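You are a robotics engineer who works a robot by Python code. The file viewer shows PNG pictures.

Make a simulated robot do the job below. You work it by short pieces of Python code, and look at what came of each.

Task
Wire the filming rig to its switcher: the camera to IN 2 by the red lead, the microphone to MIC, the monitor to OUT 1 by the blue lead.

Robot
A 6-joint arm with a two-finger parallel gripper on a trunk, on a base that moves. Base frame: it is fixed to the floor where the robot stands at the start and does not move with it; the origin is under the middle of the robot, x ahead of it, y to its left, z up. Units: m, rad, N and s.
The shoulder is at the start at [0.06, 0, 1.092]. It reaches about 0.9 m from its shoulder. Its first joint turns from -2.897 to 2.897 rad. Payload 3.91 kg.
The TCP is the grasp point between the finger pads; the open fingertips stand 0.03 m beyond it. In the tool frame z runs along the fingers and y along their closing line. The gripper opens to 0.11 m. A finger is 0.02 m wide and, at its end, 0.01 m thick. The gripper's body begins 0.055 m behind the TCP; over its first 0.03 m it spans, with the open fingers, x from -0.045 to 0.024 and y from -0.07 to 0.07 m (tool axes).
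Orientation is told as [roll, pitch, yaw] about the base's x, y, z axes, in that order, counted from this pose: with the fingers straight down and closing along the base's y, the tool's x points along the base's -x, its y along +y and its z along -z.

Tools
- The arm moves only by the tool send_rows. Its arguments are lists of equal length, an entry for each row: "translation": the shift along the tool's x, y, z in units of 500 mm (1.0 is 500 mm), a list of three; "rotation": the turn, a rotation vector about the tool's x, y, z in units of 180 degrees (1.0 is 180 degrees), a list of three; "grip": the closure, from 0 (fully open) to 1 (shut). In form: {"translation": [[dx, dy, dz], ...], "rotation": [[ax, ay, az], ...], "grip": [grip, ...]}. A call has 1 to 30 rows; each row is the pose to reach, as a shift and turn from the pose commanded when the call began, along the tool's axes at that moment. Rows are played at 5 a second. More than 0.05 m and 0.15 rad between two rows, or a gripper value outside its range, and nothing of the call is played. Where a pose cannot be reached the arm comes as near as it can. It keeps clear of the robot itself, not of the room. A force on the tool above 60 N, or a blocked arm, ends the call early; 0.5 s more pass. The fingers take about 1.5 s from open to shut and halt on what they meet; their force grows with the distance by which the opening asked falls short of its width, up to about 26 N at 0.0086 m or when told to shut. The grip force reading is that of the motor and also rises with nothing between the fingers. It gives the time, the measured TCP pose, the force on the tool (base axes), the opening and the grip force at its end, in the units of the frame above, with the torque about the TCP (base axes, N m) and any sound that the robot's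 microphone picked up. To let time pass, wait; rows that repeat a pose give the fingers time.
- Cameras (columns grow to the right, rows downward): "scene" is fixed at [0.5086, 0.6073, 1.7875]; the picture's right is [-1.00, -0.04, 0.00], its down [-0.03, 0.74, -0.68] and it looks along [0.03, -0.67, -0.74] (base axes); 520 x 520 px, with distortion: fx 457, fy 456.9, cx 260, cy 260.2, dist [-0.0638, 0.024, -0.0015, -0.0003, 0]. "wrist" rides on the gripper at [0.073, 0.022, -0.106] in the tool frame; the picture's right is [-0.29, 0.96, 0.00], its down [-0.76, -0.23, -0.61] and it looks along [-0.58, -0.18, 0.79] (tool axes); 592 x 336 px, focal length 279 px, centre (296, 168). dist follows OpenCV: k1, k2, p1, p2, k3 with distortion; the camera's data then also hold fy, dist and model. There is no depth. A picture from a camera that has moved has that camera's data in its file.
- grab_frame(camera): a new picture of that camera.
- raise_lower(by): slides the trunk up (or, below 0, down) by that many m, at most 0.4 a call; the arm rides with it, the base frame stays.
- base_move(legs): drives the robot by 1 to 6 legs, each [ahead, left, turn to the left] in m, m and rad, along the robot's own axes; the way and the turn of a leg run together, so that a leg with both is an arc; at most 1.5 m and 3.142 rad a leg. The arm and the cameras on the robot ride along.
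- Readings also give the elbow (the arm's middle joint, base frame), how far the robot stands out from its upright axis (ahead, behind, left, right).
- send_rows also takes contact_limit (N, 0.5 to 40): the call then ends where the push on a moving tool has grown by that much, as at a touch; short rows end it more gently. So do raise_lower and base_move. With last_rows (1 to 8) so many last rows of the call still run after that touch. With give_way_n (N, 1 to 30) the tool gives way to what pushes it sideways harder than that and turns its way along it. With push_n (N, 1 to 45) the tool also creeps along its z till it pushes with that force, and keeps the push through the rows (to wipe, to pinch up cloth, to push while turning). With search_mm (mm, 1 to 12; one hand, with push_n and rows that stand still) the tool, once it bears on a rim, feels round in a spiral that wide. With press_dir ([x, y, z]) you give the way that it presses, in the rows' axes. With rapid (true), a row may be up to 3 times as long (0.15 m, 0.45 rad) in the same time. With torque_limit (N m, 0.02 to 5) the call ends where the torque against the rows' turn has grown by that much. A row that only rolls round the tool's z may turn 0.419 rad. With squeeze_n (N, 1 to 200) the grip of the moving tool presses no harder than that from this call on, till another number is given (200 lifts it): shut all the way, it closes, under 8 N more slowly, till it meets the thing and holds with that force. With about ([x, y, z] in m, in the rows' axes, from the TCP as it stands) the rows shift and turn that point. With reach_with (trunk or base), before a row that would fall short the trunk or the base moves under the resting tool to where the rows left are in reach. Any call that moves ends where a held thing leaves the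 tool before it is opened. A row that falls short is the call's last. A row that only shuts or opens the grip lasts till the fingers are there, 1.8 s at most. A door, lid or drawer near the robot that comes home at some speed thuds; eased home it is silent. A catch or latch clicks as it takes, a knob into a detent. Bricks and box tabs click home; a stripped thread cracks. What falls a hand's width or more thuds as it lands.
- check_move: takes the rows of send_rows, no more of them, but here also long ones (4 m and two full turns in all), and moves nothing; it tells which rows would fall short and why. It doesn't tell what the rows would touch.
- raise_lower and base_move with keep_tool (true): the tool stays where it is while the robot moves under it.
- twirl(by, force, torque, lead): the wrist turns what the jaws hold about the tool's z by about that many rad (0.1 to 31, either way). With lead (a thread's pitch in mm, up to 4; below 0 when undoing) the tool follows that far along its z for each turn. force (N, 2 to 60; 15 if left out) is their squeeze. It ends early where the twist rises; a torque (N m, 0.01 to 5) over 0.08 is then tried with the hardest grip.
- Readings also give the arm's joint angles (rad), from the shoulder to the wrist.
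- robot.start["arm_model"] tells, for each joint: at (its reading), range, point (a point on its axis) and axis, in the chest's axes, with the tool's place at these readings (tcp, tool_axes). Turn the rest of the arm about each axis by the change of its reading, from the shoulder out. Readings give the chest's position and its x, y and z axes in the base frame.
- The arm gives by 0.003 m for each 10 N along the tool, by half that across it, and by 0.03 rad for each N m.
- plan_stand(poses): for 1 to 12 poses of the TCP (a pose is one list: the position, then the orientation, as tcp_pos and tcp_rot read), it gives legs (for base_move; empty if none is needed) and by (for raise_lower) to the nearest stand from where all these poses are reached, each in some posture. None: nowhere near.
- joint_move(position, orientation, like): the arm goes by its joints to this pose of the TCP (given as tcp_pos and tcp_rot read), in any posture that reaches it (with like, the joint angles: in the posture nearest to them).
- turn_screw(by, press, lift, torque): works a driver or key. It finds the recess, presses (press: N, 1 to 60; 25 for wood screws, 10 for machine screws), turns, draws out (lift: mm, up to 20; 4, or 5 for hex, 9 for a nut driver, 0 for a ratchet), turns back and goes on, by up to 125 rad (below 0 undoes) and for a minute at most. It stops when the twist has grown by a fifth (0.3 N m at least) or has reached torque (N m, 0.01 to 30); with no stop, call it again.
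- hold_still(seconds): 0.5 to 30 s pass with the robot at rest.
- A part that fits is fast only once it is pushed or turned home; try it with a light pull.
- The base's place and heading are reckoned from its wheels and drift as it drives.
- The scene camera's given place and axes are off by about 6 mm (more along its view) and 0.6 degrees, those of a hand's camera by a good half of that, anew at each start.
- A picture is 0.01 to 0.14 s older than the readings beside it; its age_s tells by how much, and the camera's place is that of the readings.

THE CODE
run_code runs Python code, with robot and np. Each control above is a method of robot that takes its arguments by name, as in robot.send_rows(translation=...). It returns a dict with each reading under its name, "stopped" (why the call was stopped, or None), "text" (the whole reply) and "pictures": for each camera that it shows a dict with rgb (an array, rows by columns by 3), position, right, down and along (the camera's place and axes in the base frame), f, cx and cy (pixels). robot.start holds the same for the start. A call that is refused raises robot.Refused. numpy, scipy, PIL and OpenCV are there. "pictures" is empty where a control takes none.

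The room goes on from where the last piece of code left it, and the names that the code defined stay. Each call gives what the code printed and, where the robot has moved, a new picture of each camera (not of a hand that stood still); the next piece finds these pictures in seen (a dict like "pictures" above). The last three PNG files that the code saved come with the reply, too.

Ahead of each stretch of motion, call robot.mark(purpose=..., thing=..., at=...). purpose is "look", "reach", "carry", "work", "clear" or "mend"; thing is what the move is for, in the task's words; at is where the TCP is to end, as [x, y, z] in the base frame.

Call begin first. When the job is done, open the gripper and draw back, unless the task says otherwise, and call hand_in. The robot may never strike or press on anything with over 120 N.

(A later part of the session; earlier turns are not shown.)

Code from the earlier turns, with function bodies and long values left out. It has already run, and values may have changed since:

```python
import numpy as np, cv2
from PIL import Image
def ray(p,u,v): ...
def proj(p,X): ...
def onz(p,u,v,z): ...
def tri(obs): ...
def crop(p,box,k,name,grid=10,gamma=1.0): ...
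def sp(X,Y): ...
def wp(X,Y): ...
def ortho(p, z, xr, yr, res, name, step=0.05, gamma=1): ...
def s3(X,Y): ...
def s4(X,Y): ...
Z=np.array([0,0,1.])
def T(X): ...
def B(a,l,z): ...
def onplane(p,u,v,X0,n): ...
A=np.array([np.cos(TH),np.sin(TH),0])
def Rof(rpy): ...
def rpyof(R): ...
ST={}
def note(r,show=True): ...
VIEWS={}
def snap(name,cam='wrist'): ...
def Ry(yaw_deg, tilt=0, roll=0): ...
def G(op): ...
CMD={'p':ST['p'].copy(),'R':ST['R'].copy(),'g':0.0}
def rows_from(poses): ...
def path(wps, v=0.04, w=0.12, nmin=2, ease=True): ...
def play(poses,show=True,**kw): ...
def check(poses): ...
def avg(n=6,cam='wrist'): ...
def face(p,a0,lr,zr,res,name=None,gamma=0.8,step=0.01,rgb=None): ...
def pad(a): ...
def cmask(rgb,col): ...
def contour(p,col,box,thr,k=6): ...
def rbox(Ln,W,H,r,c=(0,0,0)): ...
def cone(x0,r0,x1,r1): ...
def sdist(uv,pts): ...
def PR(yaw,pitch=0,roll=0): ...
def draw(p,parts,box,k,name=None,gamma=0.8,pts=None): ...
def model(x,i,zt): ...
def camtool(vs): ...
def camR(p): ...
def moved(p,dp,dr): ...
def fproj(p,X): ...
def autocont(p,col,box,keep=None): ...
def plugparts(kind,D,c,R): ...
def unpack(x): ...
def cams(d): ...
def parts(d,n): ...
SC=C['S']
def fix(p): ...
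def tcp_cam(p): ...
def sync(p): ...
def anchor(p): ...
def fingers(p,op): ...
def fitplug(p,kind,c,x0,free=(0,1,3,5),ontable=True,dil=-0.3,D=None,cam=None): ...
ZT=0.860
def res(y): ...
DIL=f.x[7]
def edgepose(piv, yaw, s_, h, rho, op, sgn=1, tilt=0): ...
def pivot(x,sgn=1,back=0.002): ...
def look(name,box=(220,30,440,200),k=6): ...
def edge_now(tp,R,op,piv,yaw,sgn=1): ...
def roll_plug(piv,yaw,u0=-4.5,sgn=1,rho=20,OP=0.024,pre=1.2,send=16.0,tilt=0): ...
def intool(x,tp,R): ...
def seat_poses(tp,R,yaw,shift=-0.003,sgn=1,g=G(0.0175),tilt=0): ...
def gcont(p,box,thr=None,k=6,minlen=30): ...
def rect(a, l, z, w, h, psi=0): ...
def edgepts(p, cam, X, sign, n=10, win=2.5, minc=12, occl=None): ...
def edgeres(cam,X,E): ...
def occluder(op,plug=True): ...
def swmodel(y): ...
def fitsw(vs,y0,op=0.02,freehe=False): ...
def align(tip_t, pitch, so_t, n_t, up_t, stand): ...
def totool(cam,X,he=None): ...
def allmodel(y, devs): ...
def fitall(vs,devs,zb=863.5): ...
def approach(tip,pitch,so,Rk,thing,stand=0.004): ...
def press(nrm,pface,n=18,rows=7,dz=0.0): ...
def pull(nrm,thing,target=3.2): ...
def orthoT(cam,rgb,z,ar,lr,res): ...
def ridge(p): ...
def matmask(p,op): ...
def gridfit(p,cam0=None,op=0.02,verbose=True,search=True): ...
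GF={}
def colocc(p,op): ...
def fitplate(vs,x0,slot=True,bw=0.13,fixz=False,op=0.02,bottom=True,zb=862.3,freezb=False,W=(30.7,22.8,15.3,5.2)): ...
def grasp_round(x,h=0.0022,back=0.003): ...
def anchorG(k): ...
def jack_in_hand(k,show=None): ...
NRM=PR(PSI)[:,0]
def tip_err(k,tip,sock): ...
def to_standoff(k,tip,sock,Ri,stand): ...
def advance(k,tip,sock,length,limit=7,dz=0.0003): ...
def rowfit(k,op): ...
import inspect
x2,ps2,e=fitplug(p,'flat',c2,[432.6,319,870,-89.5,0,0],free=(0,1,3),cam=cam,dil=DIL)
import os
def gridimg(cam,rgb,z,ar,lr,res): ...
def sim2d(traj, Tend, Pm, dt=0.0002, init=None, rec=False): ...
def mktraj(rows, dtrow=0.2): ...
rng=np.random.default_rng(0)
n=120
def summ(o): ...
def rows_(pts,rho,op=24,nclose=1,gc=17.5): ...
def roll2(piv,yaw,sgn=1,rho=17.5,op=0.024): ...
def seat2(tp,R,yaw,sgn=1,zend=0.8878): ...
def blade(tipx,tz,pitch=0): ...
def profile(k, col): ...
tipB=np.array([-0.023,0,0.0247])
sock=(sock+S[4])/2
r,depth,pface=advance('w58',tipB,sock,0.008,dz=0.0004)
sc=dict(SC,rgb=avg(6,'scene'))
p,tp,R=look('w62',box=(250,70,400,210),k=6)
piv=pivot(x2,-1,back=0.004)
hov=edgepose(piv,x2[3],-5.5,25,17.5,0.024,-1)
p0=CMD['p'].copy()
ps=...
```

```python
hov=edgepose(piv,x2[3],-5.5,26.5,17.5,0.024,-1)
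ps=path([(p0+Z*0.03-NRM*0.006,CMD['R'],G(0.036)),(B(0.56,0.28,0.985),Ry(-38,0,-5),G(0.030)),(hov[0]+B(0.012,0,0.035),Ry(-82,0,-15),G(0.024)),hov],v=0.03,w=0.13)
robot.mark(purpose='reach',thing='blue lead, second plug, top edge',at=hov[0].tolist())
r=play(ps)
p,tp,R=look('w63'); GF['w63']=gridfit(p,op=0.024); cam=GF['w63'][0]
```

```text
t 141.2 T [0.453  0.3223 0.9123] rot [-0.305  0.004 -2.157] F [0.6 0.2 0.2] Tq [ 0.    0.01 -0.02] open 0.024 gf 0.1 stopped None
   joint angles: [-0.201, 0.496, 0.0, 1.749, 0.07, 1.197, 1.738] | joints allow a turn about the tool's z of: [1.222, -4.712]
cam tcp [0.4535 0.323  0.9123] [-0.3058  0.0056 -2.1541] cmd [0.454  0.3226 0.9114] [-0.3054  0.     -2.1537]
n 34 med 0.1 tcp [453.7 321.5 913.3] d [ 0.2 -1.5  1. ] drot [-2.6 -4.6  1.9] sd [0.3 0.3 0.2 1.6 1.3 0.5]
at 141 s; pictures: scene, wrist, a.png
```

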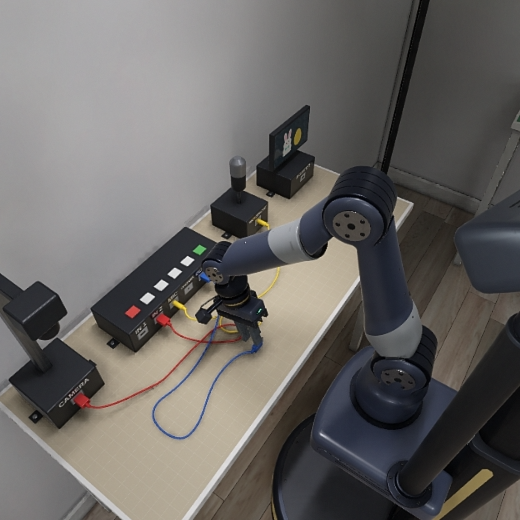

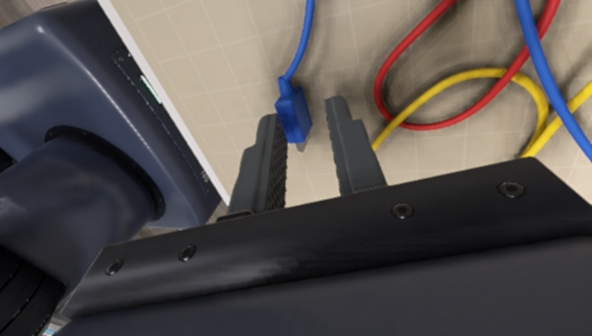

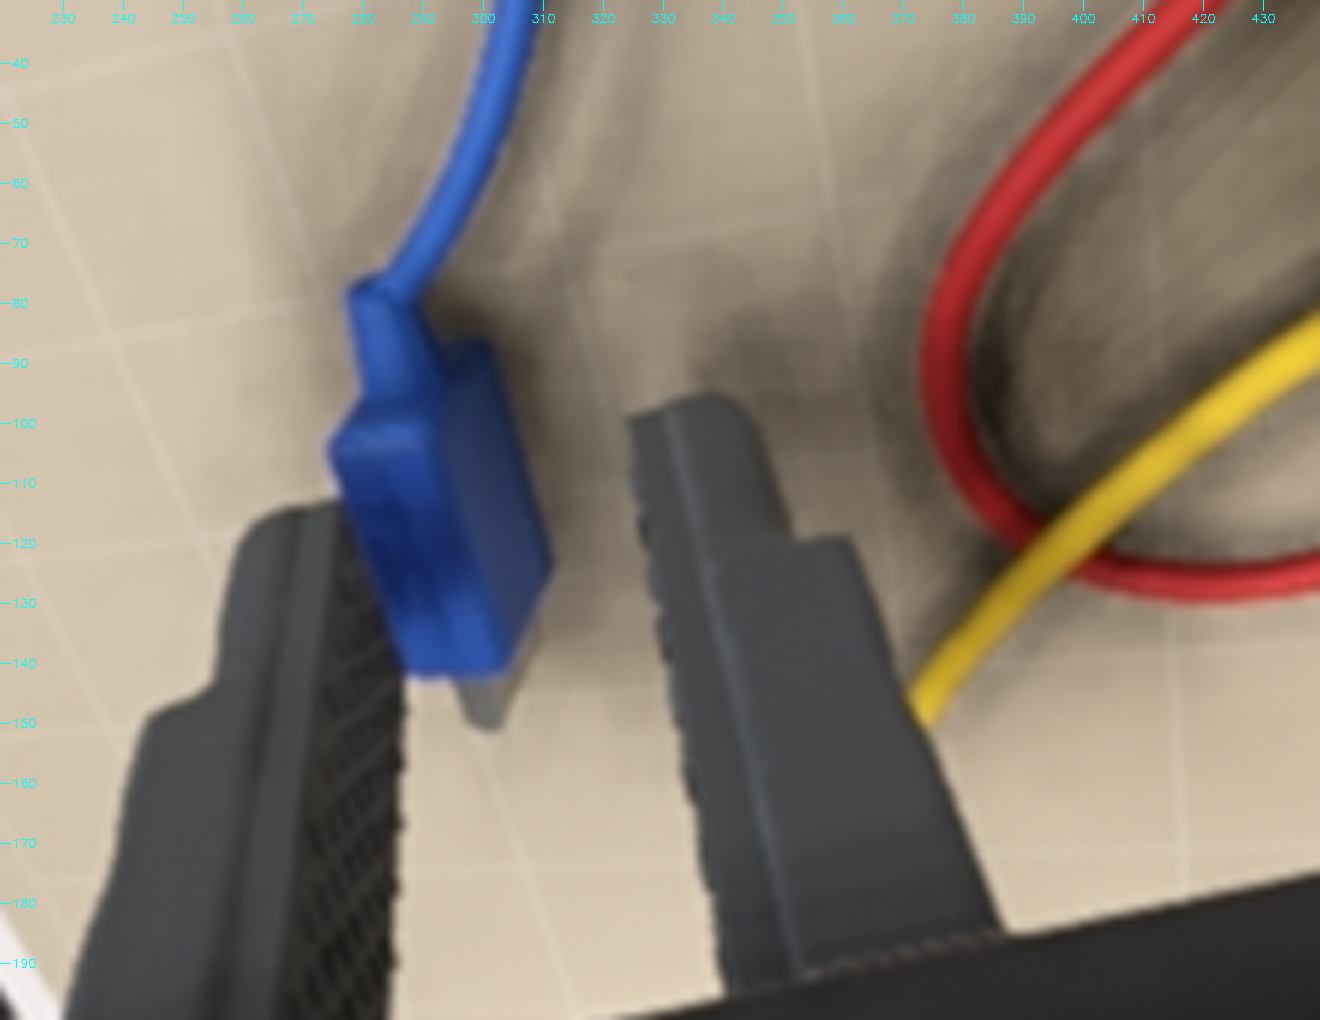

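```python
c=autocont(p,'blue',(268,79,318,150)); c=c[~((c[:,0]<290)&(c[:,1]>110)&(c[:,1]<141))]
for nm,cm,tq,Rq in(('grid',cam,GF['w63'][1],GF['w63'][2]),('read',fix(p),tp,R)):
    xx,psx,e=fitplug(p,'flat',c,x2,free=(0,1,3),cam=cm,dil=DIL); pv=pivot(xx,-1,back=0.004); print(nm,xx.round(1),round(e,2),edge_now(tq,Rq,0.024,pv,xx[3],-1).round(1))
    xr,_,e=fitplug(p,'flat',c,xx,free=(0,1,3,5),cam=cm,dil=DIL); print('   ',xr.round(1),round(e,2))
    if nm=='grid': x2n,ps2=xx,psx
draw(dict(cam,rgb=p['rgb']),ps2+fingers(p,0.024),np.array((250,60,345,165)),9,'a.png',pts=c); os.remove('_t.png')
for k in ('w47','w50','w51','w52','w53','w54','w55'): print(k,(T(GF[k][1]-VIEWS[k]['tp'])*1e3).round(1),(T(GF[k][1]-tcp_cam(VIEWS[k])[0])*1e3).round(1))
```

```text
grid [432.9 319.1 870.7 -93.2   0.    0. ] 0.22 [-5.6 28.3 -1.2]
    [433.1 319.3 870.8 -92.8   0.   -1.9] 0.13
read [432.9 321.1 870.7 -93.6   0.    0. ] 0.29 [-5.4 27.4 -1.6]
    [433.2 321.5 870.9 -93.    0.   -2.8] 0.16
w47 [-0.2 -0.4 -0.8] [0.1 1.1 0.9]
w50 [ 1.2  0.4 -0.6] [ 0.4 -1.3  0.5]
w51 [ 1.1 -0.3 -0.3] [-0.6 -1.4 -1.2]
w52 [ 0.8 -0.1  0.8] [-0.5 -0.3 -0.3]
w53 [0.1 0.6 0.2] [-0.1 -0.6 -0.4]
w54 [1.8 1.2 0. ] [ 0.6 -0.5 -0.8]
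w55 [2.3 1.2 1. ] [ 1.1 -0.8  0.2]
at 141 s; pictures: a.png
```

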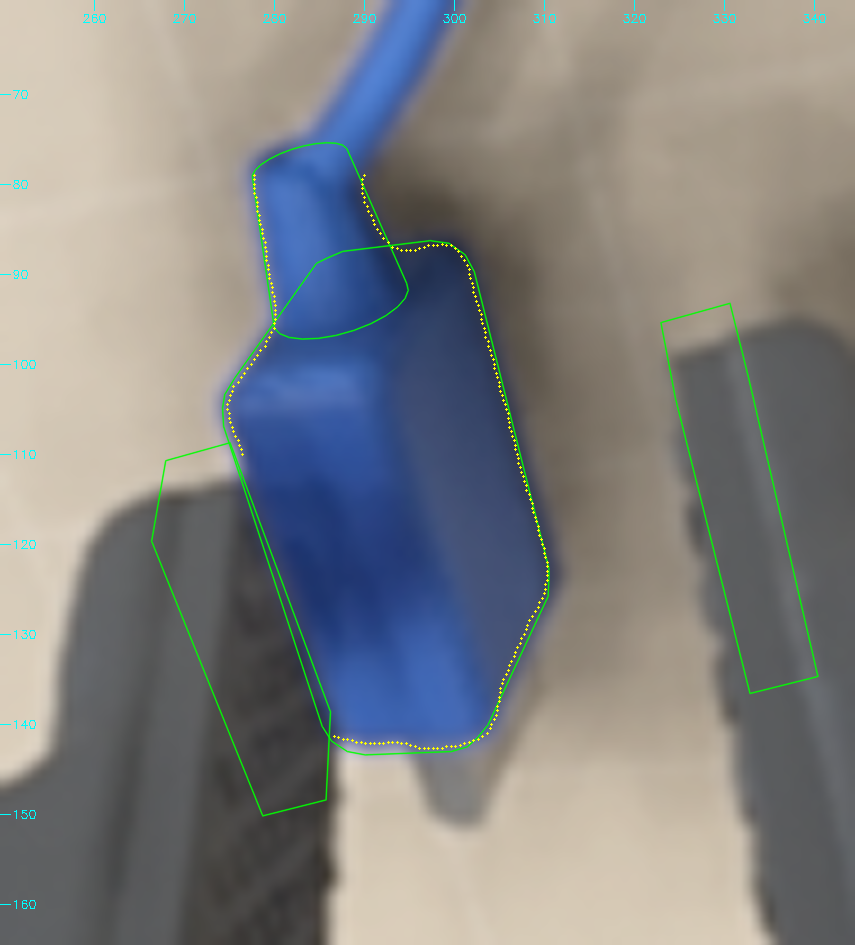

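```python
anchorG('w63'); CMD['p'][2]=0.9127; yaw=-92.6
piv=pivot(np.r_[x2n[:3],yaw,0,0],-1,back=0.004)
ps=[edgepose(piv,yaw,-5.5,22,17.5,0.024,-1)]+roll2(piv,yaw,sgn=-1)
robot.mark(purpose='work',thing='blue lead, second plug: roll it flat and catch it',at=ps[-1][0].tolist())
r=play(ps)
p,tp,R=look('w64'); GF['w64']=gridfit(p,op=0.021); cam=GF['w64'][0]
```

```text
t 143.7 T [0.4357 0.3225 0.8968] rot [-0.307 -0.003 -2.181] F [0.2 0.1 5.7] Tq [ 0.01  0.03 -0.02] open 0.0231 gf 15.2 stopped None
   joint angles: [-0.213, 0.499, 0.0, 1.815, 0.077, 1.127, 1.772] | joints allow a turn about the tool's z of: [1.222, -4.712]
cam tcp [0.436  0.3241 0.8961] [-0.3073 -0.0034 -2.1809] cmd [0.4362 0.3229 0.8944] [-0.3054  0.     -2.1834]
n 23 med 0.06 tcp [437.  323.2 896.6] d [ 1.  -0.9  0.5] drot [-0.9 -6.5  1.8] sd [0.2 0.2 0.1 1.4 1.2 0.5]
at 144 s; pictures: scene, wrist, a.png
```

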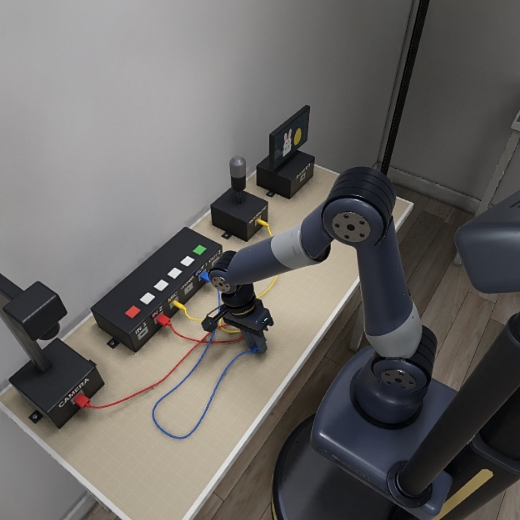

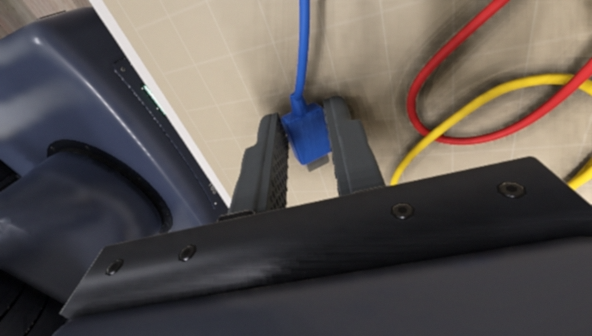

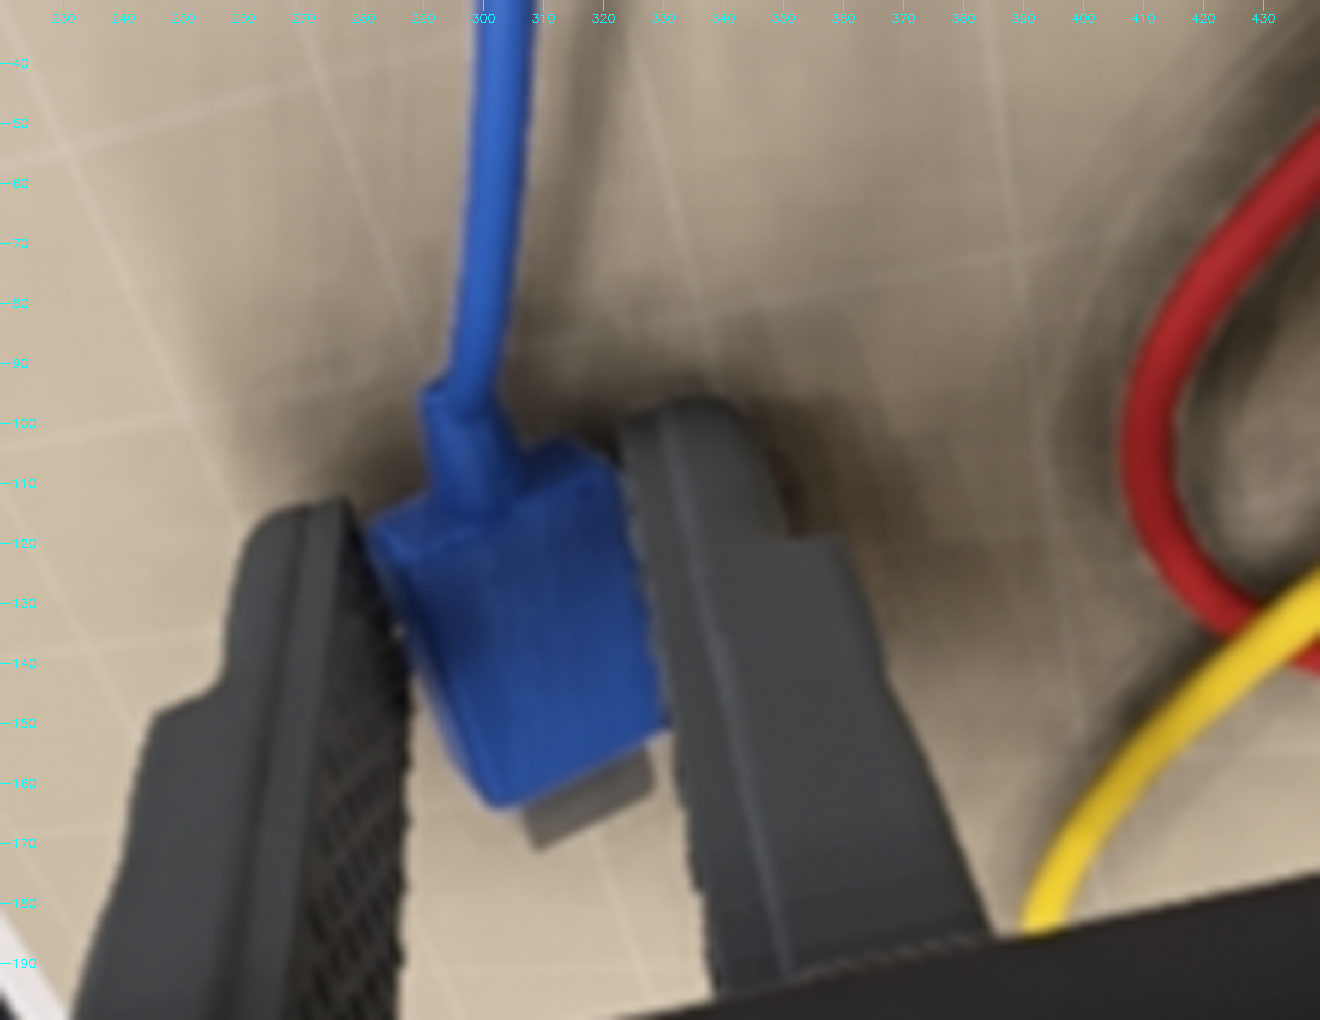

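```python
c=autocont(p,'blue',(274,96,338,170))
for r0 in(50,70):
    x,psx,e=fitplug(p,'flat',c,[427,319,870,-92.6,0,r0],free=(0,1,2,3,5),ontable=False,cam=cam,dil=DIL); print(x.round(1),round(e,2),intool(x,GF['w64'][1],GF['w64'][2]))
xb,pb,e=fitplug(p,'flat',c,x,free=(0,1,3,5),ontable=True,cam=cam,dil=DIL); print(xb.round(1),round(e,2),intool(xb,GF['w64'][1],GF['w64'][2]))
draw(dict(cam,rgb=p['rgb']),pb+fingers(p,0.0231),np.array((255,80,355,180)),10,'a.png',pts=c); os.remove('_t.png')
c12=autocont(VIEWS['w12'],'red',(274,96,338,170))
crop(VIEWS['w12'],(255,80,355,180),10,'b.png',gamma=0.8)
print(intool(*[fitplug(VIEWS['w12'],'flat',c12,[590,-131,870,-58,0,-52],free=(0,1,3,5),dil=DIL)[0]],*tcp_cam(VIEWS['w12'])))
```

```text
[428.7 317.2 871.  -92.3   0.   55.2] 0.58 (array([-6.2, -0.1, 26.8]), array([ 0.1, -0.2, 72.5]))
[428.7 317.3 871.1 -92.4   0.   55.3] 0.59 (array([-6.2, -0.2, 26.7]), array([ 0. , -0.2, 72.5]))
[428.2 316.7 870.  -92.2   0.   54.5] 0.58 (array([-6.7, -0.3, 28. ]), array([ 0.2, -0.2, 71.7]))
(array([-3.4, -0.4, 27.5]), array([ -0.3,   0.3, -72.3]))
at 144 s; pictures: a.png, b.png
```

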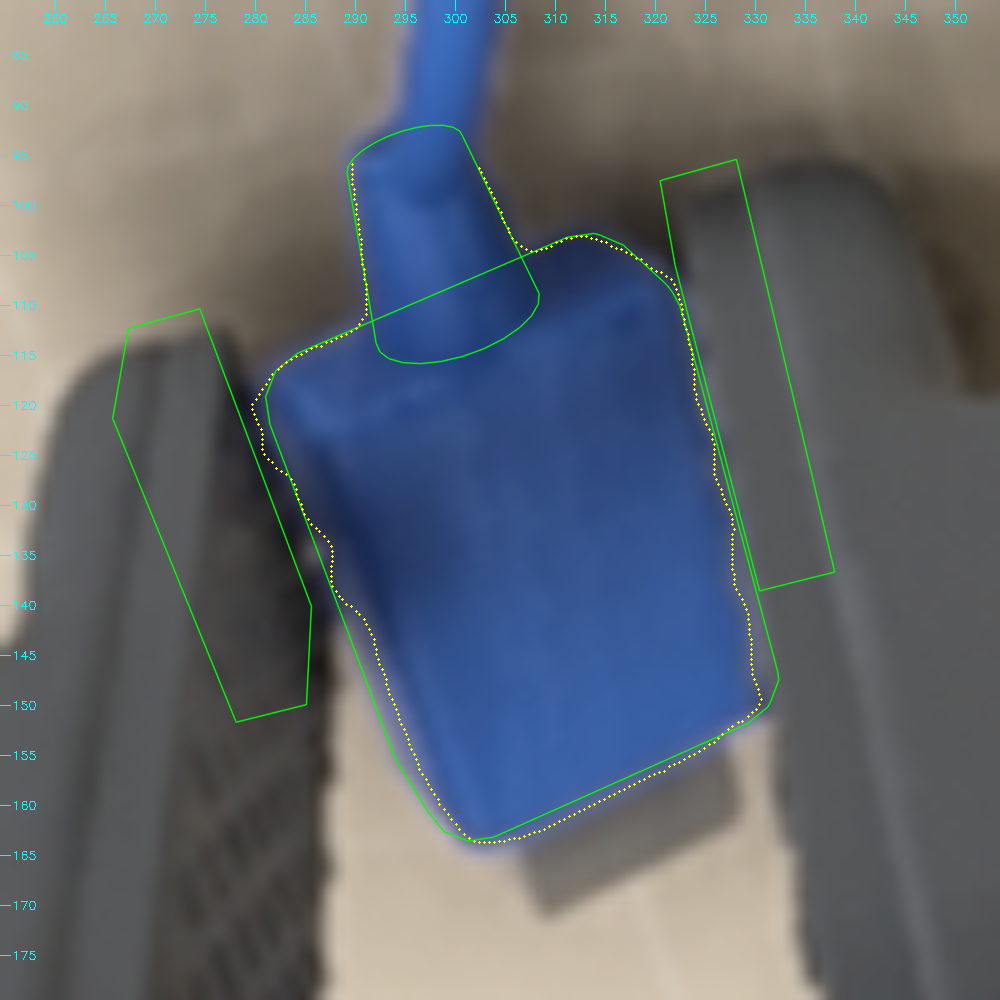

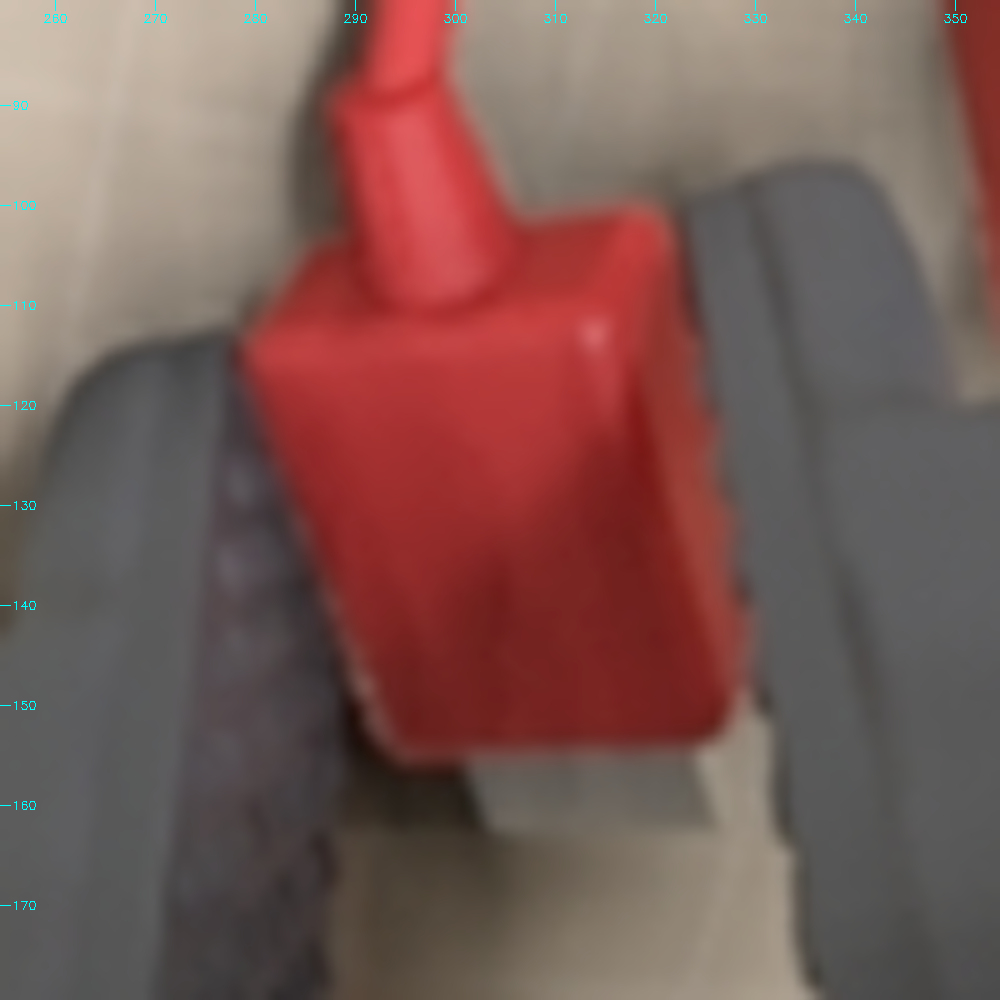

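```python
Pm=dict(mt=rng.uniform(0.5,1.2,n),mp=rng.uniform(0.5,1.3,n),r=rng.uniform(0.0003,0.0015,n),M0=rng.uniform(0.0,3,n),ex=rng.normal(0,0.0002,n),ez=rng.normal(0,0.0002,n))
th0=np.radians(55); c0=(-0.0058+0.0103j)*np.exp(-1j*th0)-0.0003j; e0=np.exp(1j*np.radians(17.5)); h0=c0+0.027j*e0
print(h0*1e3)
def seat_traj(shift,sq):
    rel=(h0-0.0015j-0)/e0; rows=[(h0,17.5,26),(h0-0.0015j,17.5,26)]
    for k,(rho,dz) in enumerate(((13,0),(7,0),(2,-0.5),(0,-2))):
        rows.append((rel*np.exp(1j*np.radians(rho))+1j*dz*1e-3+shift*max(0,k-1)/5,rho,sq))
    he=rows[-1][0]
    for k,z in enumerate(np.linspace(he.imag,0.0275,4)[1:]): rows.append((he.real+shift*(k+1)/5+1j*z,0,sq))
    Rr=np.array([(h.real,h.imag,np.radians(rho),0.0175,f) for h,rho,f in rows]); m_=len(Rr)
    def f(t):
        u=min(t/0.15,m_-1-1e-9); i=int(u); a=u-i; o=Rr[i]*(1-a)+Rr[i+1]*a; o[3:]=Rr[i+1,3:]; return o
    return f,(m_-1)*0.15+0.3
for shift,sq in((0.002,4),(0,4),(-0.003,4),(0.004,4)):
    o=sim2d(*seat_traj(shift,sq),Pm,init=(c0,-th0,0.0219)); print(shift,sq,'askew',np.percentile(o['askew'],[0,5,50,95,100]).round(),'tz',np.percentile(o['tz'],[5,50,95]).round(1),'fmax',o['fmax'].max().round(1))
```

```text
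(-3.0085338612748247+36.109276821494056j)
0.002 4 askew [ 8. 10. 16. 17. 90.] tz [21.6 21.9 22.8] fmax 13.2
0 4 askew [11. 13. 16. 17. 90.] tz [21.6 21.8 22.3] fmax 13.2
-0.003 4 askew [14. 15. 16. 17. 90.] tz [21.6 21.8 22. ] fmax 13.2
0.004 4 askew [ 0.  1. 16. 17. 90.] tz [21.6 21.9 24.4] fmax 14.1
at 144 s; pictures: none, as the robot has not moved
```

```python
o=sim2d(*seat_traj(0.002,4),Pm,init=(c0,-th0,0.0219),rec=True)
for i in range(4):
    print({kk:round(float(vv[i])*(1e3 if kk in('r','ex','ez') else 1),2) for kk,vv in Pm.items()})
    print('  th',[round(float(a[1][i])) for a in o['rec']]); print('  q ',[round(float(a[2][i])*1e3,1) for a in o['rec']]); print('  F ',[np.round(a[3][i],1).item() for a in o['rec']])
print(np.c_[Pm['mt'],Pm['mp'],Pm['r']*1e3,o['askew']][np.argsort(o['askew'])][::8].round(2))
```

```text
{'mt': 0.72, 'mp': 0.98, 'r': 0.51, 'M0': 2.85, 'ex': 0.19, 'ez': -0.13}
  th [55, 56, 56, 55, 55, 55, 55, 58, 61, 65, 69, 72, 73, 73, 73]
  q  [21.9, 21.0, 21.6, 21.8, 21.9, 21.9, 21.9, 21.9, 22.0, 21.9, 21.8, 21.6, 21.5, 21.5, 21.5]
  F  [(-3.1-1j), (0.5+2.4j), (1.8+4.3j), (-0.4+4.4j), (-2.9+4.8j), (-4+5.4j), (-4.4+6j), (-4.3+6j), (-3.8+5.6j), (-2+5j), (-0.5+4.3j), (0.8+3.7j), (-1.3+8.6j), (-1.3+8.6j), (-1.3+8.6j)]
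{'mt': 0.54, 'mp': 0.86, 'r': 1.31, 'M0': 0.07, 'ex': 0.0, 'ez': 0.08}
  th [55, 55, 55, 55, 55, 55, 55, 58, 62, 66, 69, 73, 74, 74, 74]
  q  [21.9, 20.7, 21.2, 21.3, 21.4, 21.4, 21.3, 21.3, 21.4, 21.4, 21.3, 21.1, 21.1, 21.1, 21.1]
  F  [0j, (0.3+2.1j), (1.4+4j), (-0.7+3.9j), (-2.3+4.1j), (-2.5+4.6j), (-2.8+5j), (-2.6+5j), (-2.1+4.7j), (-0.5+4.2j), (0.9+3.7j), (1.8+3.2j), (-0.1+7.9j), (-0.1+7.9j), (-0.1+7.9j)]
{'mt': 1.2, 'mp': 0.85, 'r': 0.84, 'M0': 1.88, 'ex': -0.03, 'ez': -0.27}
  th [55, 55, 55, 56, 56, 56, 57, 59, 63, 67, 70, 73, 73, 74, 74]
  q  [21.9, 20.9, 21.5, 21.6, 21.7, 21.7, 21.7, 21.7, 21.7, 21.7, 21.5, 21.3, 21.3, 21.3, 21.3]
  F  [(0.4+0.1j), (0.6+2.6j), (2.3+4.1j), (0.4+3.9j), (-1.8+4j), (-5.2+4.2j), (-5.8+4.7j), (-5.7+4.8j), (-5.1+4.5j), (-3.6+4.1j), (-2.3+3.7j), (-2.6+6.7j), (-4+9j), (-4.1+9j), (-4.1+9j)]
{'mt': 0.8, 'mp': 0.76, 'r': 0.97, 'M0': 0.05, 'ex': -0.06, 'ez': 0.05}
  th [55, 55, 56, 56, 56, 56, 57, 60, 63, 67, 70, 74, 74, 74, 74]
  q  [21.9, 20.9, 21.4, 21.5, 21.6, 21.6, 21.6, 21.6, 21.6, 21.6, 21.4, 21.2, 21.2, 21.2, 21.2]
  F  [0j, (0.5+2.4j), (2.3+3.7j), (0.6+3.5j), (-1.4+3.5j), (-3+3.6j), (-3.3+4j), (-3.1+4j), (-2.7+3.7j), (-1.3+3.4j), (-0.1+3j), (0.4+4.3j), (-1.4+7.9j), (-1.5+8j), (-1.5+8j)]
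[[ 1.14  1.21  1.21  8.01]
 [ 1.18  1.09  1.08  9.97]
 [ 1.04  1.08  1.11 12.57]
 [ 1.09  0.96  0.78 15.04]
 [ 0.63  1.22  1.05 15.53]
 [ 1.    0.64  0.96 15.75]
 [ 0.89  1.11  0.51 15.86]
 [ 0.71  0.89  0.7  16.05]
 [ 0.92  1.01  0.4  16.2 ]
 [ 0.98  0.62  1.09 16.31]
 [ 1.2   0.85  0.84 16.5 ]
 [ 0.61  1.21  1.42 16.62]
 [ 0.6   0.78  0.57 16.73]
 [ 0.72  0.98  0.51 16.93]
 [ 0.63  1.23  1.08 17.25]]
at 144 s; pictures: none, as the robot has not moved
```

```python
src=inspect.getsource(sim2d).replace("hv+qv/2*e,hv-qv/2*e","hv+qv/2*e+1j*wr*off,hv-qv/2*e-1j*wr*off"); exec(src)
for shift,sq in((0.002,4),(0,4),(-0.002,4),(0.004,4)):
    o=sim2d(*seat_traj(shift,sq),Pm,init=(c0,-th0,0.0219)); print(shift,sq,'askew',np.percentile(o['askew'],[0,5,25,50,75,95,100]).round(),'tz',np.percentile(o['tz'],[5,50,95]).round(1),'fmax',o['fmax'].max().round(1))
```

```text
0.002 4 askew [0. 1. 1. 1. 2. 2. 3.] tz [23.8 24.  24.2] fmax 13.2
0 4 askew [0. 1. 1. 1. 2. 2. 3.] tz [23.8 24.  24.2] fmax 13.2
-0.002 4 askew [0. 1. 1. 1. 2. 2. 3.] tz [23.8 24.  24.2] fmax 13.2
0.004 4 askew [0. 0. 1. 1. 2. 2. 2.] tz [23.9 24.  24.9] fmax 14.1
at 144 s; pictures: none, as the robot has not moved
```

```python
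sgn=-1; tp0,R0n=CMD['p'].copy(),CMD['R'].copy(); side=Ry(yaw)[:,1]*sgn
Q=tp0+R0n@np.array([0,-sgn*0.008,0.0355]); rel=R0n.T@(tp0-Q); ps=[]
for k,(rho,dz) in enumerate(((13,0),(7,0),(2,-0.5),(0,-2))):
    Rk=Ry(yaw,0,sgn*rho); ps.append((Q+Rk@rel+Z*dz*1e-3+side*0.0003*k,Rk,G(0.0175)))
pe=ps[-1][0]
for k,z in enumerate(np.linspace(pe[2],0.8874,4)[1:]): ps.append((np.r_[pe[:2],z]+side*0.0002*k,Rk,G(0.0175)))
for q in ps: print((T(q[0])*1e3).round(1),end=' ')
robot.mark(purpose='work',thing='blue lead, second plug: seat it in the fingers',at=ps[-1][0].tolist())
r=play(ps,squeeze_n=4)
if not r['stopped'] and 0.019<r['opening']<0.0213:
    r=play([(np.r_[CMD['p'][:2],0.8888],CMD['R'],1.0)],squeeze_n=200)
p,tp,R=look('w65'); GF['w65']=gridfit(p,op=0.02); cam=GF['w65'][0]
```

```text
[433.4 323.1 894.5] [429.3 323.3 894.3] [425.9 323.4 893.3] [424.3 323.5 891.6] [424.3 323.5 890.2] [424.1 323.5 888.8] [423.9 323.5 887.4] t 145.5 T [0.4221 0.3226 0.8889] rot [ 0.000e+00  1.000e-03 -2.183e+00] F [-0.7 -1.9  6.6] Tq [-0.03 -0.02  0.  ] open 0.0218 gf 4.5 stopped None
   joint angles: [-0.269, 0.342, 0.0, 2.044, 0.0, 0.757, 1.869] | joints allow a turn about the tool's z of: [1.047, -4.887]
cam tcp [0.4244 0.3249 0.8901] [ 4.0000e-04  5.0000e-04 -2.1804e+00] cmd [0.4239 0.3235 0.8874] [ 0.      0.     -2.1834]
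n 24 med 0.1 tcp [423.3 323.1 890. ] d [-1.1 -1.8 -0.1] drot [-2.4 -8.2  2.4] sd [0.3 0.3 0.1 2.  1.4 0.7]
at 146 s; pictures: scene, wrist, a.png
```

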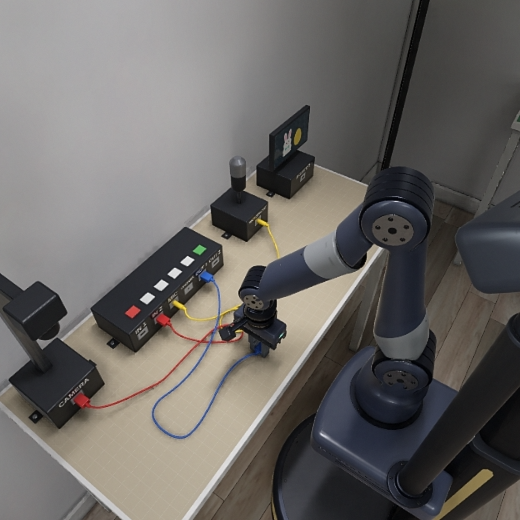

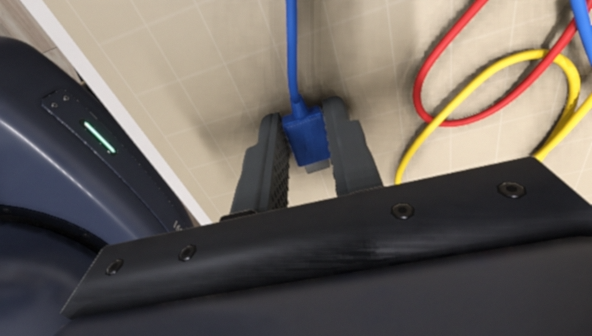

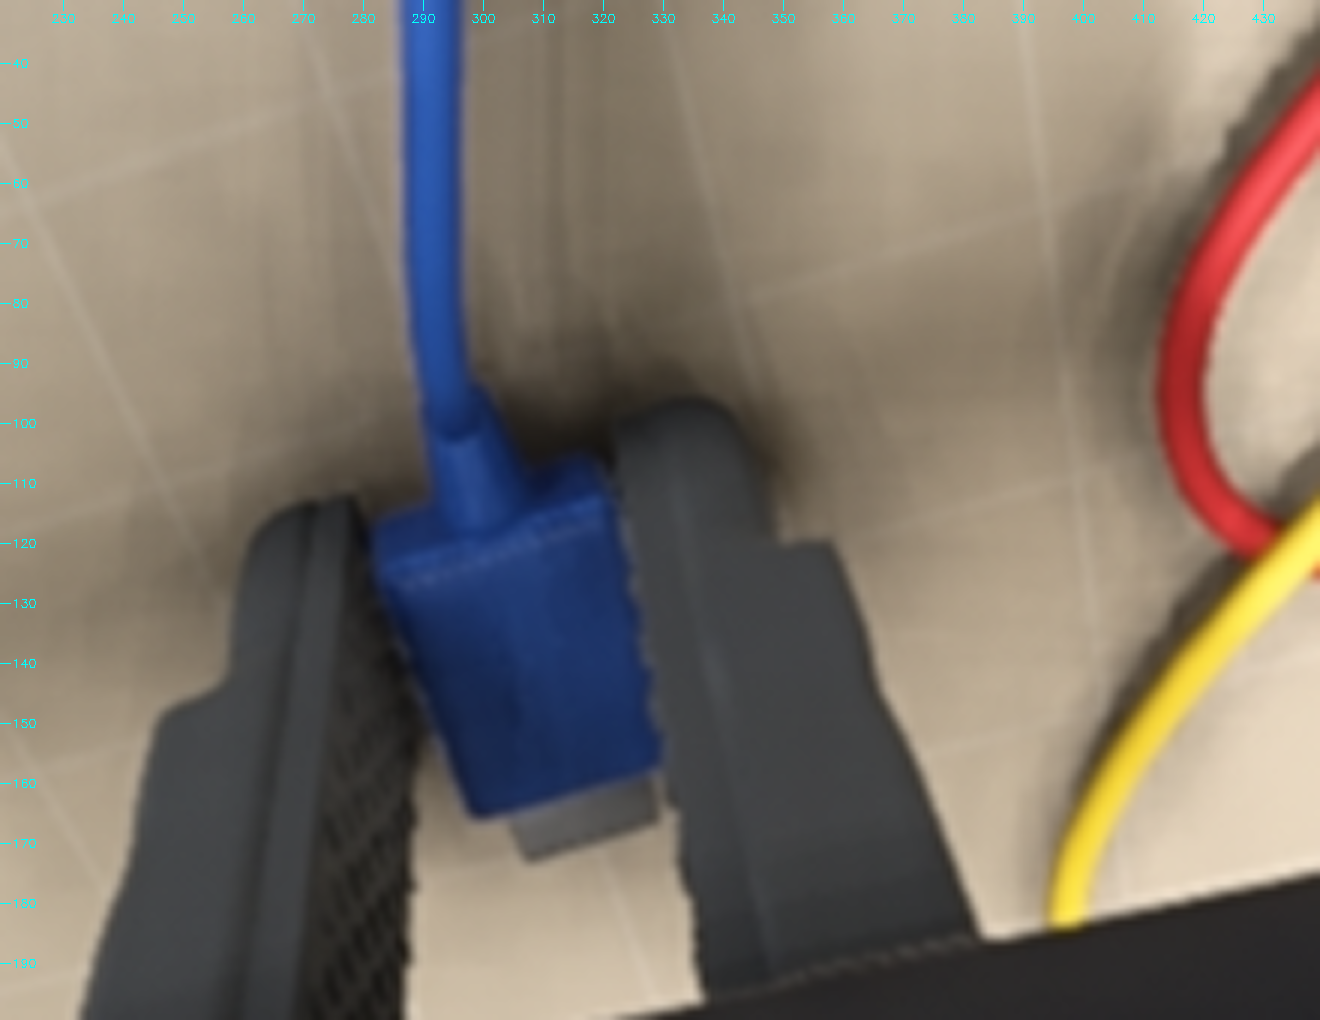

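```python
r=play([(np.r_[CMD['p'][:2],0.8885],CMD['R'],1.0)],squeeze_n=200)
p,tp,R=look('w66'); GF['w66']=gridfit(p,op=0.02); cam=GF['w66'][0]
ims=[crop(VIEWS[k],(270,80,340,185),7,'_t.png',grid=5) for k in('w66','w55','w23')]; os.remove('_t.png')
Image.fromarray(np.concatenate(ims,1)).save('a.png')
```

```text
t 146.0 T [0.4218 0.3227 0.8889] rot [ 0.000e+00  1.000e-03 -2.183e+00] F [-2.1 -1.4  3.1] Tq [-0.02  0.02 -0.05] open 0.0208 gf 23.8 stopped None
   joint angles: [-0.269, 0.34, 0.0, 2.044, 0.0, 0.757, 1.871] | joints allow a turn about the tool's z of: [1.047, -4.887]
cam tcp [0.4242 0.3249 0.8902] [ 4.0000e-04 -1.0000e-04 -2.1801e+00] cmd [0.4239 0.3235 0.8885] [ 0.      0.     -2.1834]
n 23 med 0.07 tcp [423.1 323.2 889.7] d [-1.1 -1.7 -0.5] drot [-3.3 -5.3  2.9] sd [0.3 0.3 0.1 1.9 1.4 0.8]
at 146 s; pictures: scene, wrist, a.png
```

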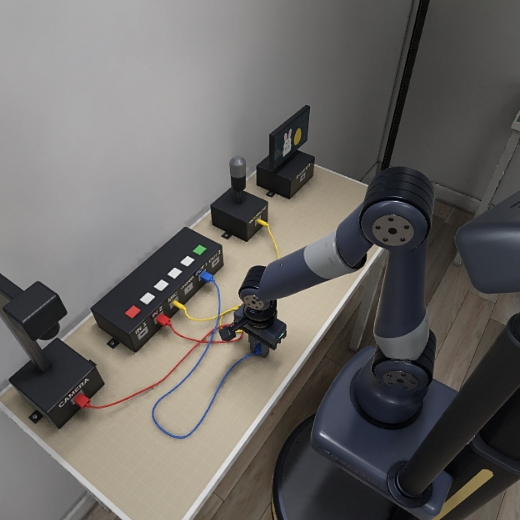

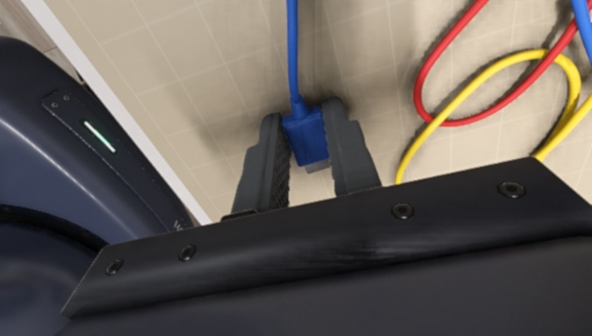

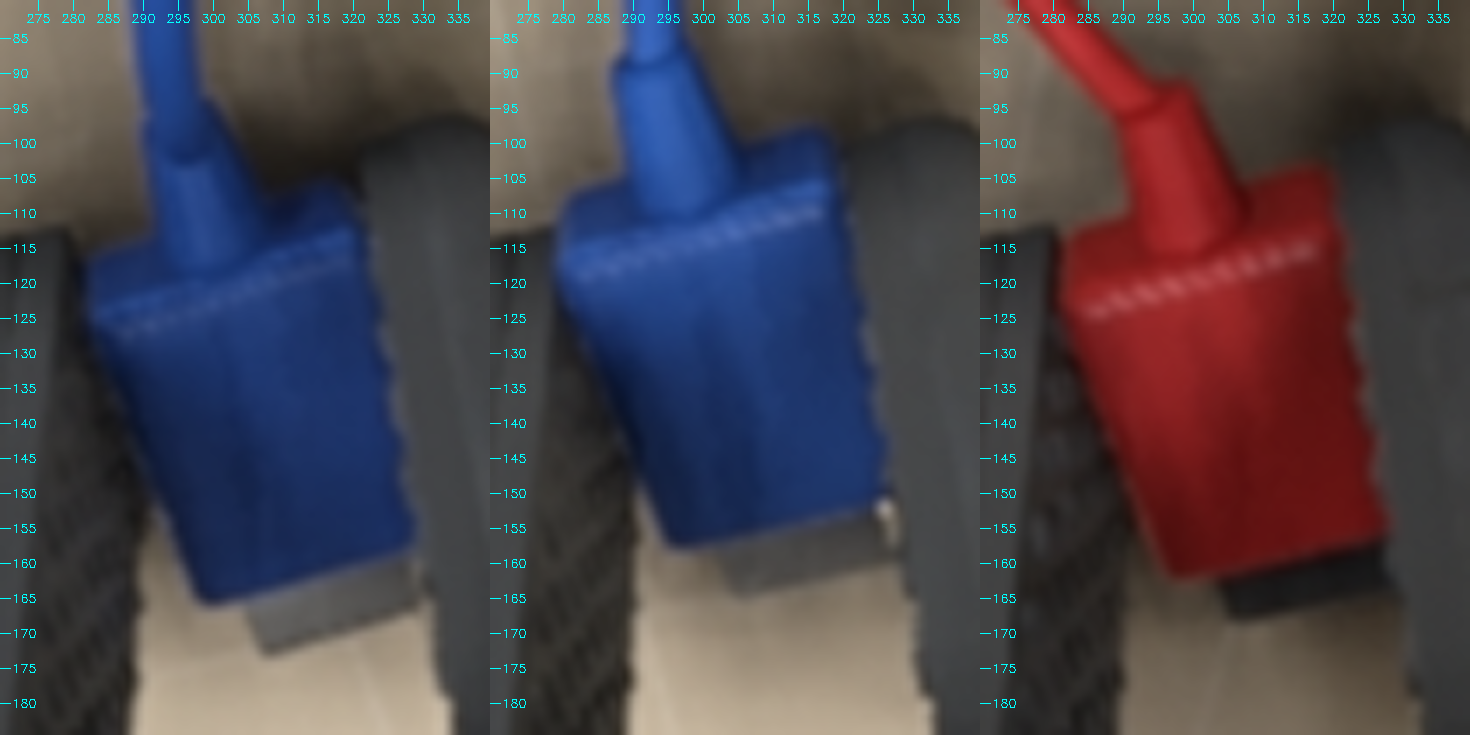

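```python
print(r['text'])
sc=dict(SC,rgb=avg(8,'scene'))
crop(sc,(245,95,335,205),10,'a.png',gamma=0.6)
crop(sc,(260,180,520,520),3,'b.png',gamma=0.6,grid=20)
crop(sc,(215,265,295,365),10,'c.png',gamma=0.6)
```

```text
clock: 146.0
tcp_pos: [0.5291, 0.0455, 0.8889]
tcp_rot: [0.0, 0.001, -2.183]
contact_force: [-2.5, -0.1, 3.1]
ft_torque: [-0.01, 0.03, -0.05]
opening: 0.0208
grasp_force: 23.8
joint angles: [-0.269, 0.34, 0.0, 2.044, 0.0, 0.757, 1.871]
elbow: [0.3316, 0.109, 1.3627]
joints allow a turn about the tool's z of: [1.047, -4.887]
trunk travel left (down, up): [-0.447, 0.143]
robot x, y, heading: [0.1925, 0.1678, -0.575]
stands out: [0.408, 0.296, 0.296, 0.296]
chest position: [0.1914, 0.17, 1.0063]
chest axes: [[0.8362, -0.5484, -0.0001], [0.5484, 0.8362, -0.0005], [0.0004, 0.0003, 1.0]]
at 146 s; pictures: a.png, b.png, c.png
```

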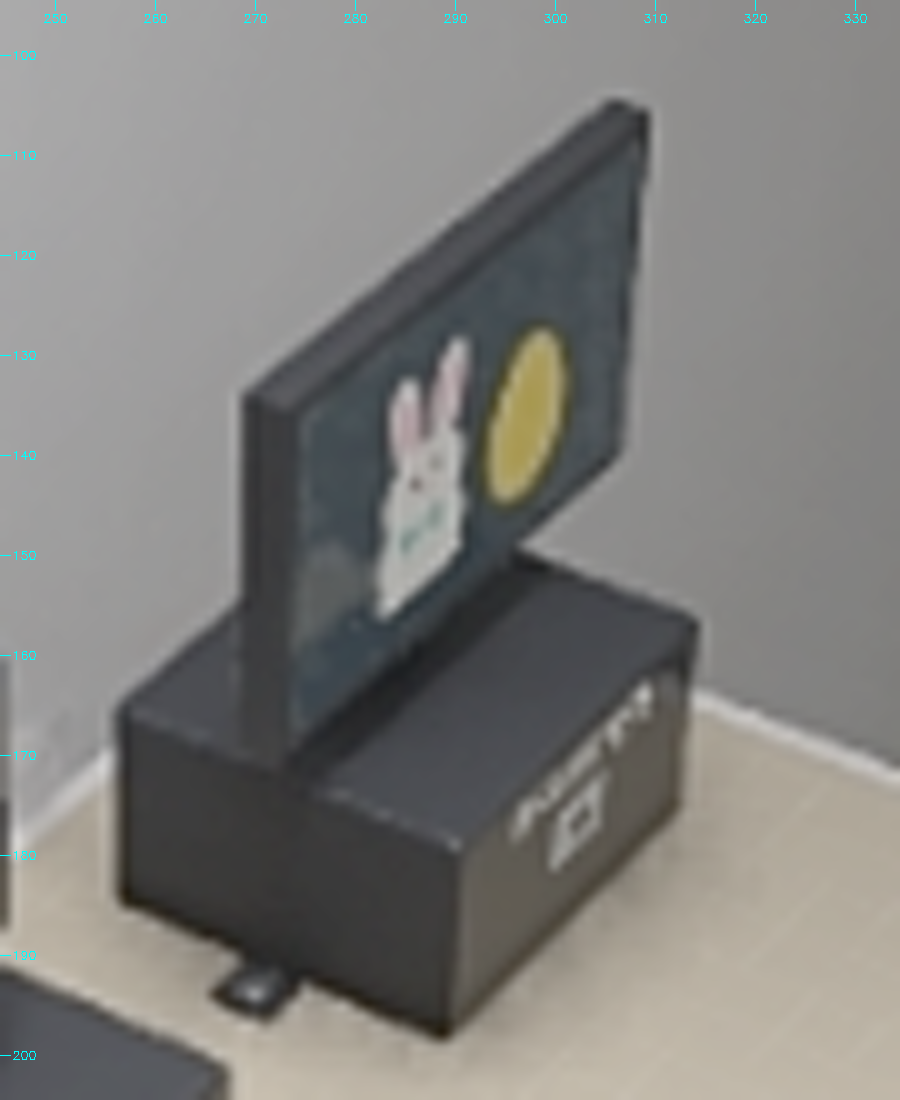

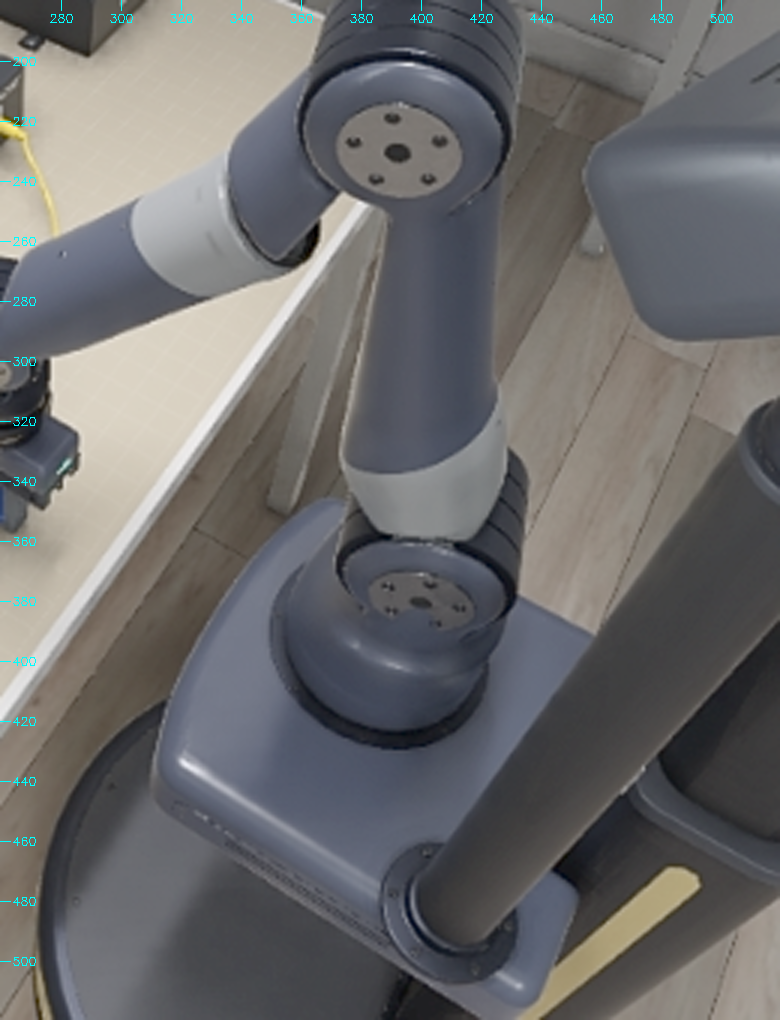

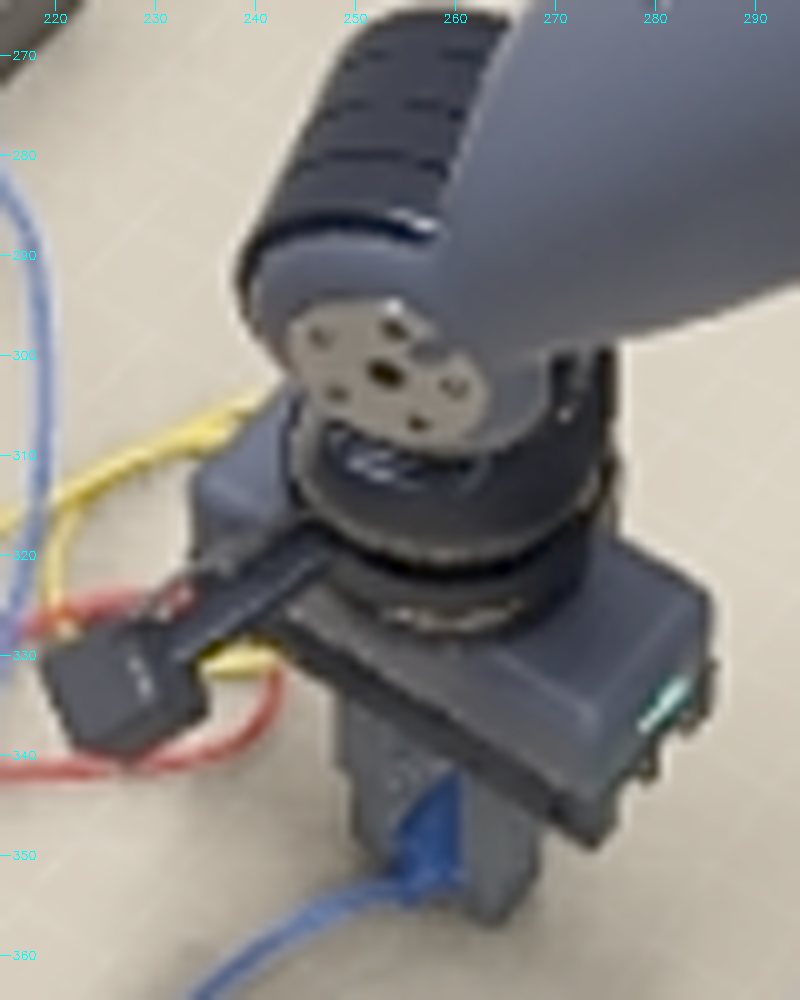

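```python
P3=lambda X:(T(X)*1e3).round(0)
print('leg foot',P3(onz(sc,353,350,0)),'other foot',P3(onz(sc,457,263,0)))
print('box bottom',[P3(onz(sc,u,v,ZT+0.002)) for u,v in((256.3,184.7),(289,198.6),(312.5,175))])
print('box top',[P3(onz(sc,u,v,0.94)) for u,v in((256,165.3),(290,179),(314.3,156.3))])
for a0 in(0.70,0.71,0.72,0.73):
    print(a0,[P3(onplane(sc,u,v,B(a0,0,0),A)) for u,v in((273.7,135.5),(309.3,106),(306.7,139.7),(273.5,170.5))])
print('plate',[P3(onplane(sc,u,v,B(0.651,0,0),A)) for u,v in((302.3,176.7),)])
wr=ST['p']+Z*0.205; dist=(wr-np.array(sc['position']))@np.array(sc['along']); print('wrist mm/px',dist/457*1e3, fproj(sc,wr))
print('cap',P3(onz(sc,253,301.7,wr[2])),'wrist',P3(wr))
for k in VIEWS:
    if k in('S',): continue
    try:
        cm=GF[k][0] if k in GF else fix(VIEWS[k]); X=B(0.651,-0.262,0.904)
        if (X-cm['position'])@cm['along']>0.03:
            uv=fproj(cm,X)[0]
            if 0<uv[0]<592 and 0<uv[1]<336 and not occluder(0.02)[int(uv[1]),int(uv[0])]: print(k,uv.round(),round(float(np.linalg.norm(X-cm['position'])),2),k in GF)
    except Exception as ex: pass
```

```text
leg foot [ 362. -347.    0.] other foot [  134. -1141.     0.]
box bottom [array([ 777., -185.,  862.]), array([ 652., -185.,  862.]), array([ 651., -333.,  862.])]
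box top [array([ 776., -183.,  940.]), array([ 652., -183.,  940.]), array([ 649., -328.,  940.])]
0.7 [array([ 700., -161., 1086.]), array([ 700., -363., 1085.]), array([ 700., -365.,  964.]), array([ 700., -165.,  963.])]
0.71 [array([ 710., -177., 1074.]), array([ 710., -382., 1073.]), array([ 710., -384.,  950.]), array([ 710., -181.,  949.])]
0.72 [array([ 720., -193., 1062.]), array([ 720., -402., 1061.]), array([ 720., -404.,  936.]), array([ 720., -197.,  935.])]
0.73 [array([ 730., -209., 1050.]), array([ 730., -421., 1049.]), array([ 730., -423.,  922.]), array([ 730., -213.,  921.])]
plate [array([ 651., -261.,  900.])]
wrist mm/px 1.9662586045000197 [[259.75741597 288.02738933]]
cap [ 414.  358. 1094.] wrist [ 422.  323. 1094.]
w35 [ 15. 250.] 0.33 True
w36 [  4. 241.] 0.33 True
at 146 s; pictures: none, as the robot has not moved
```

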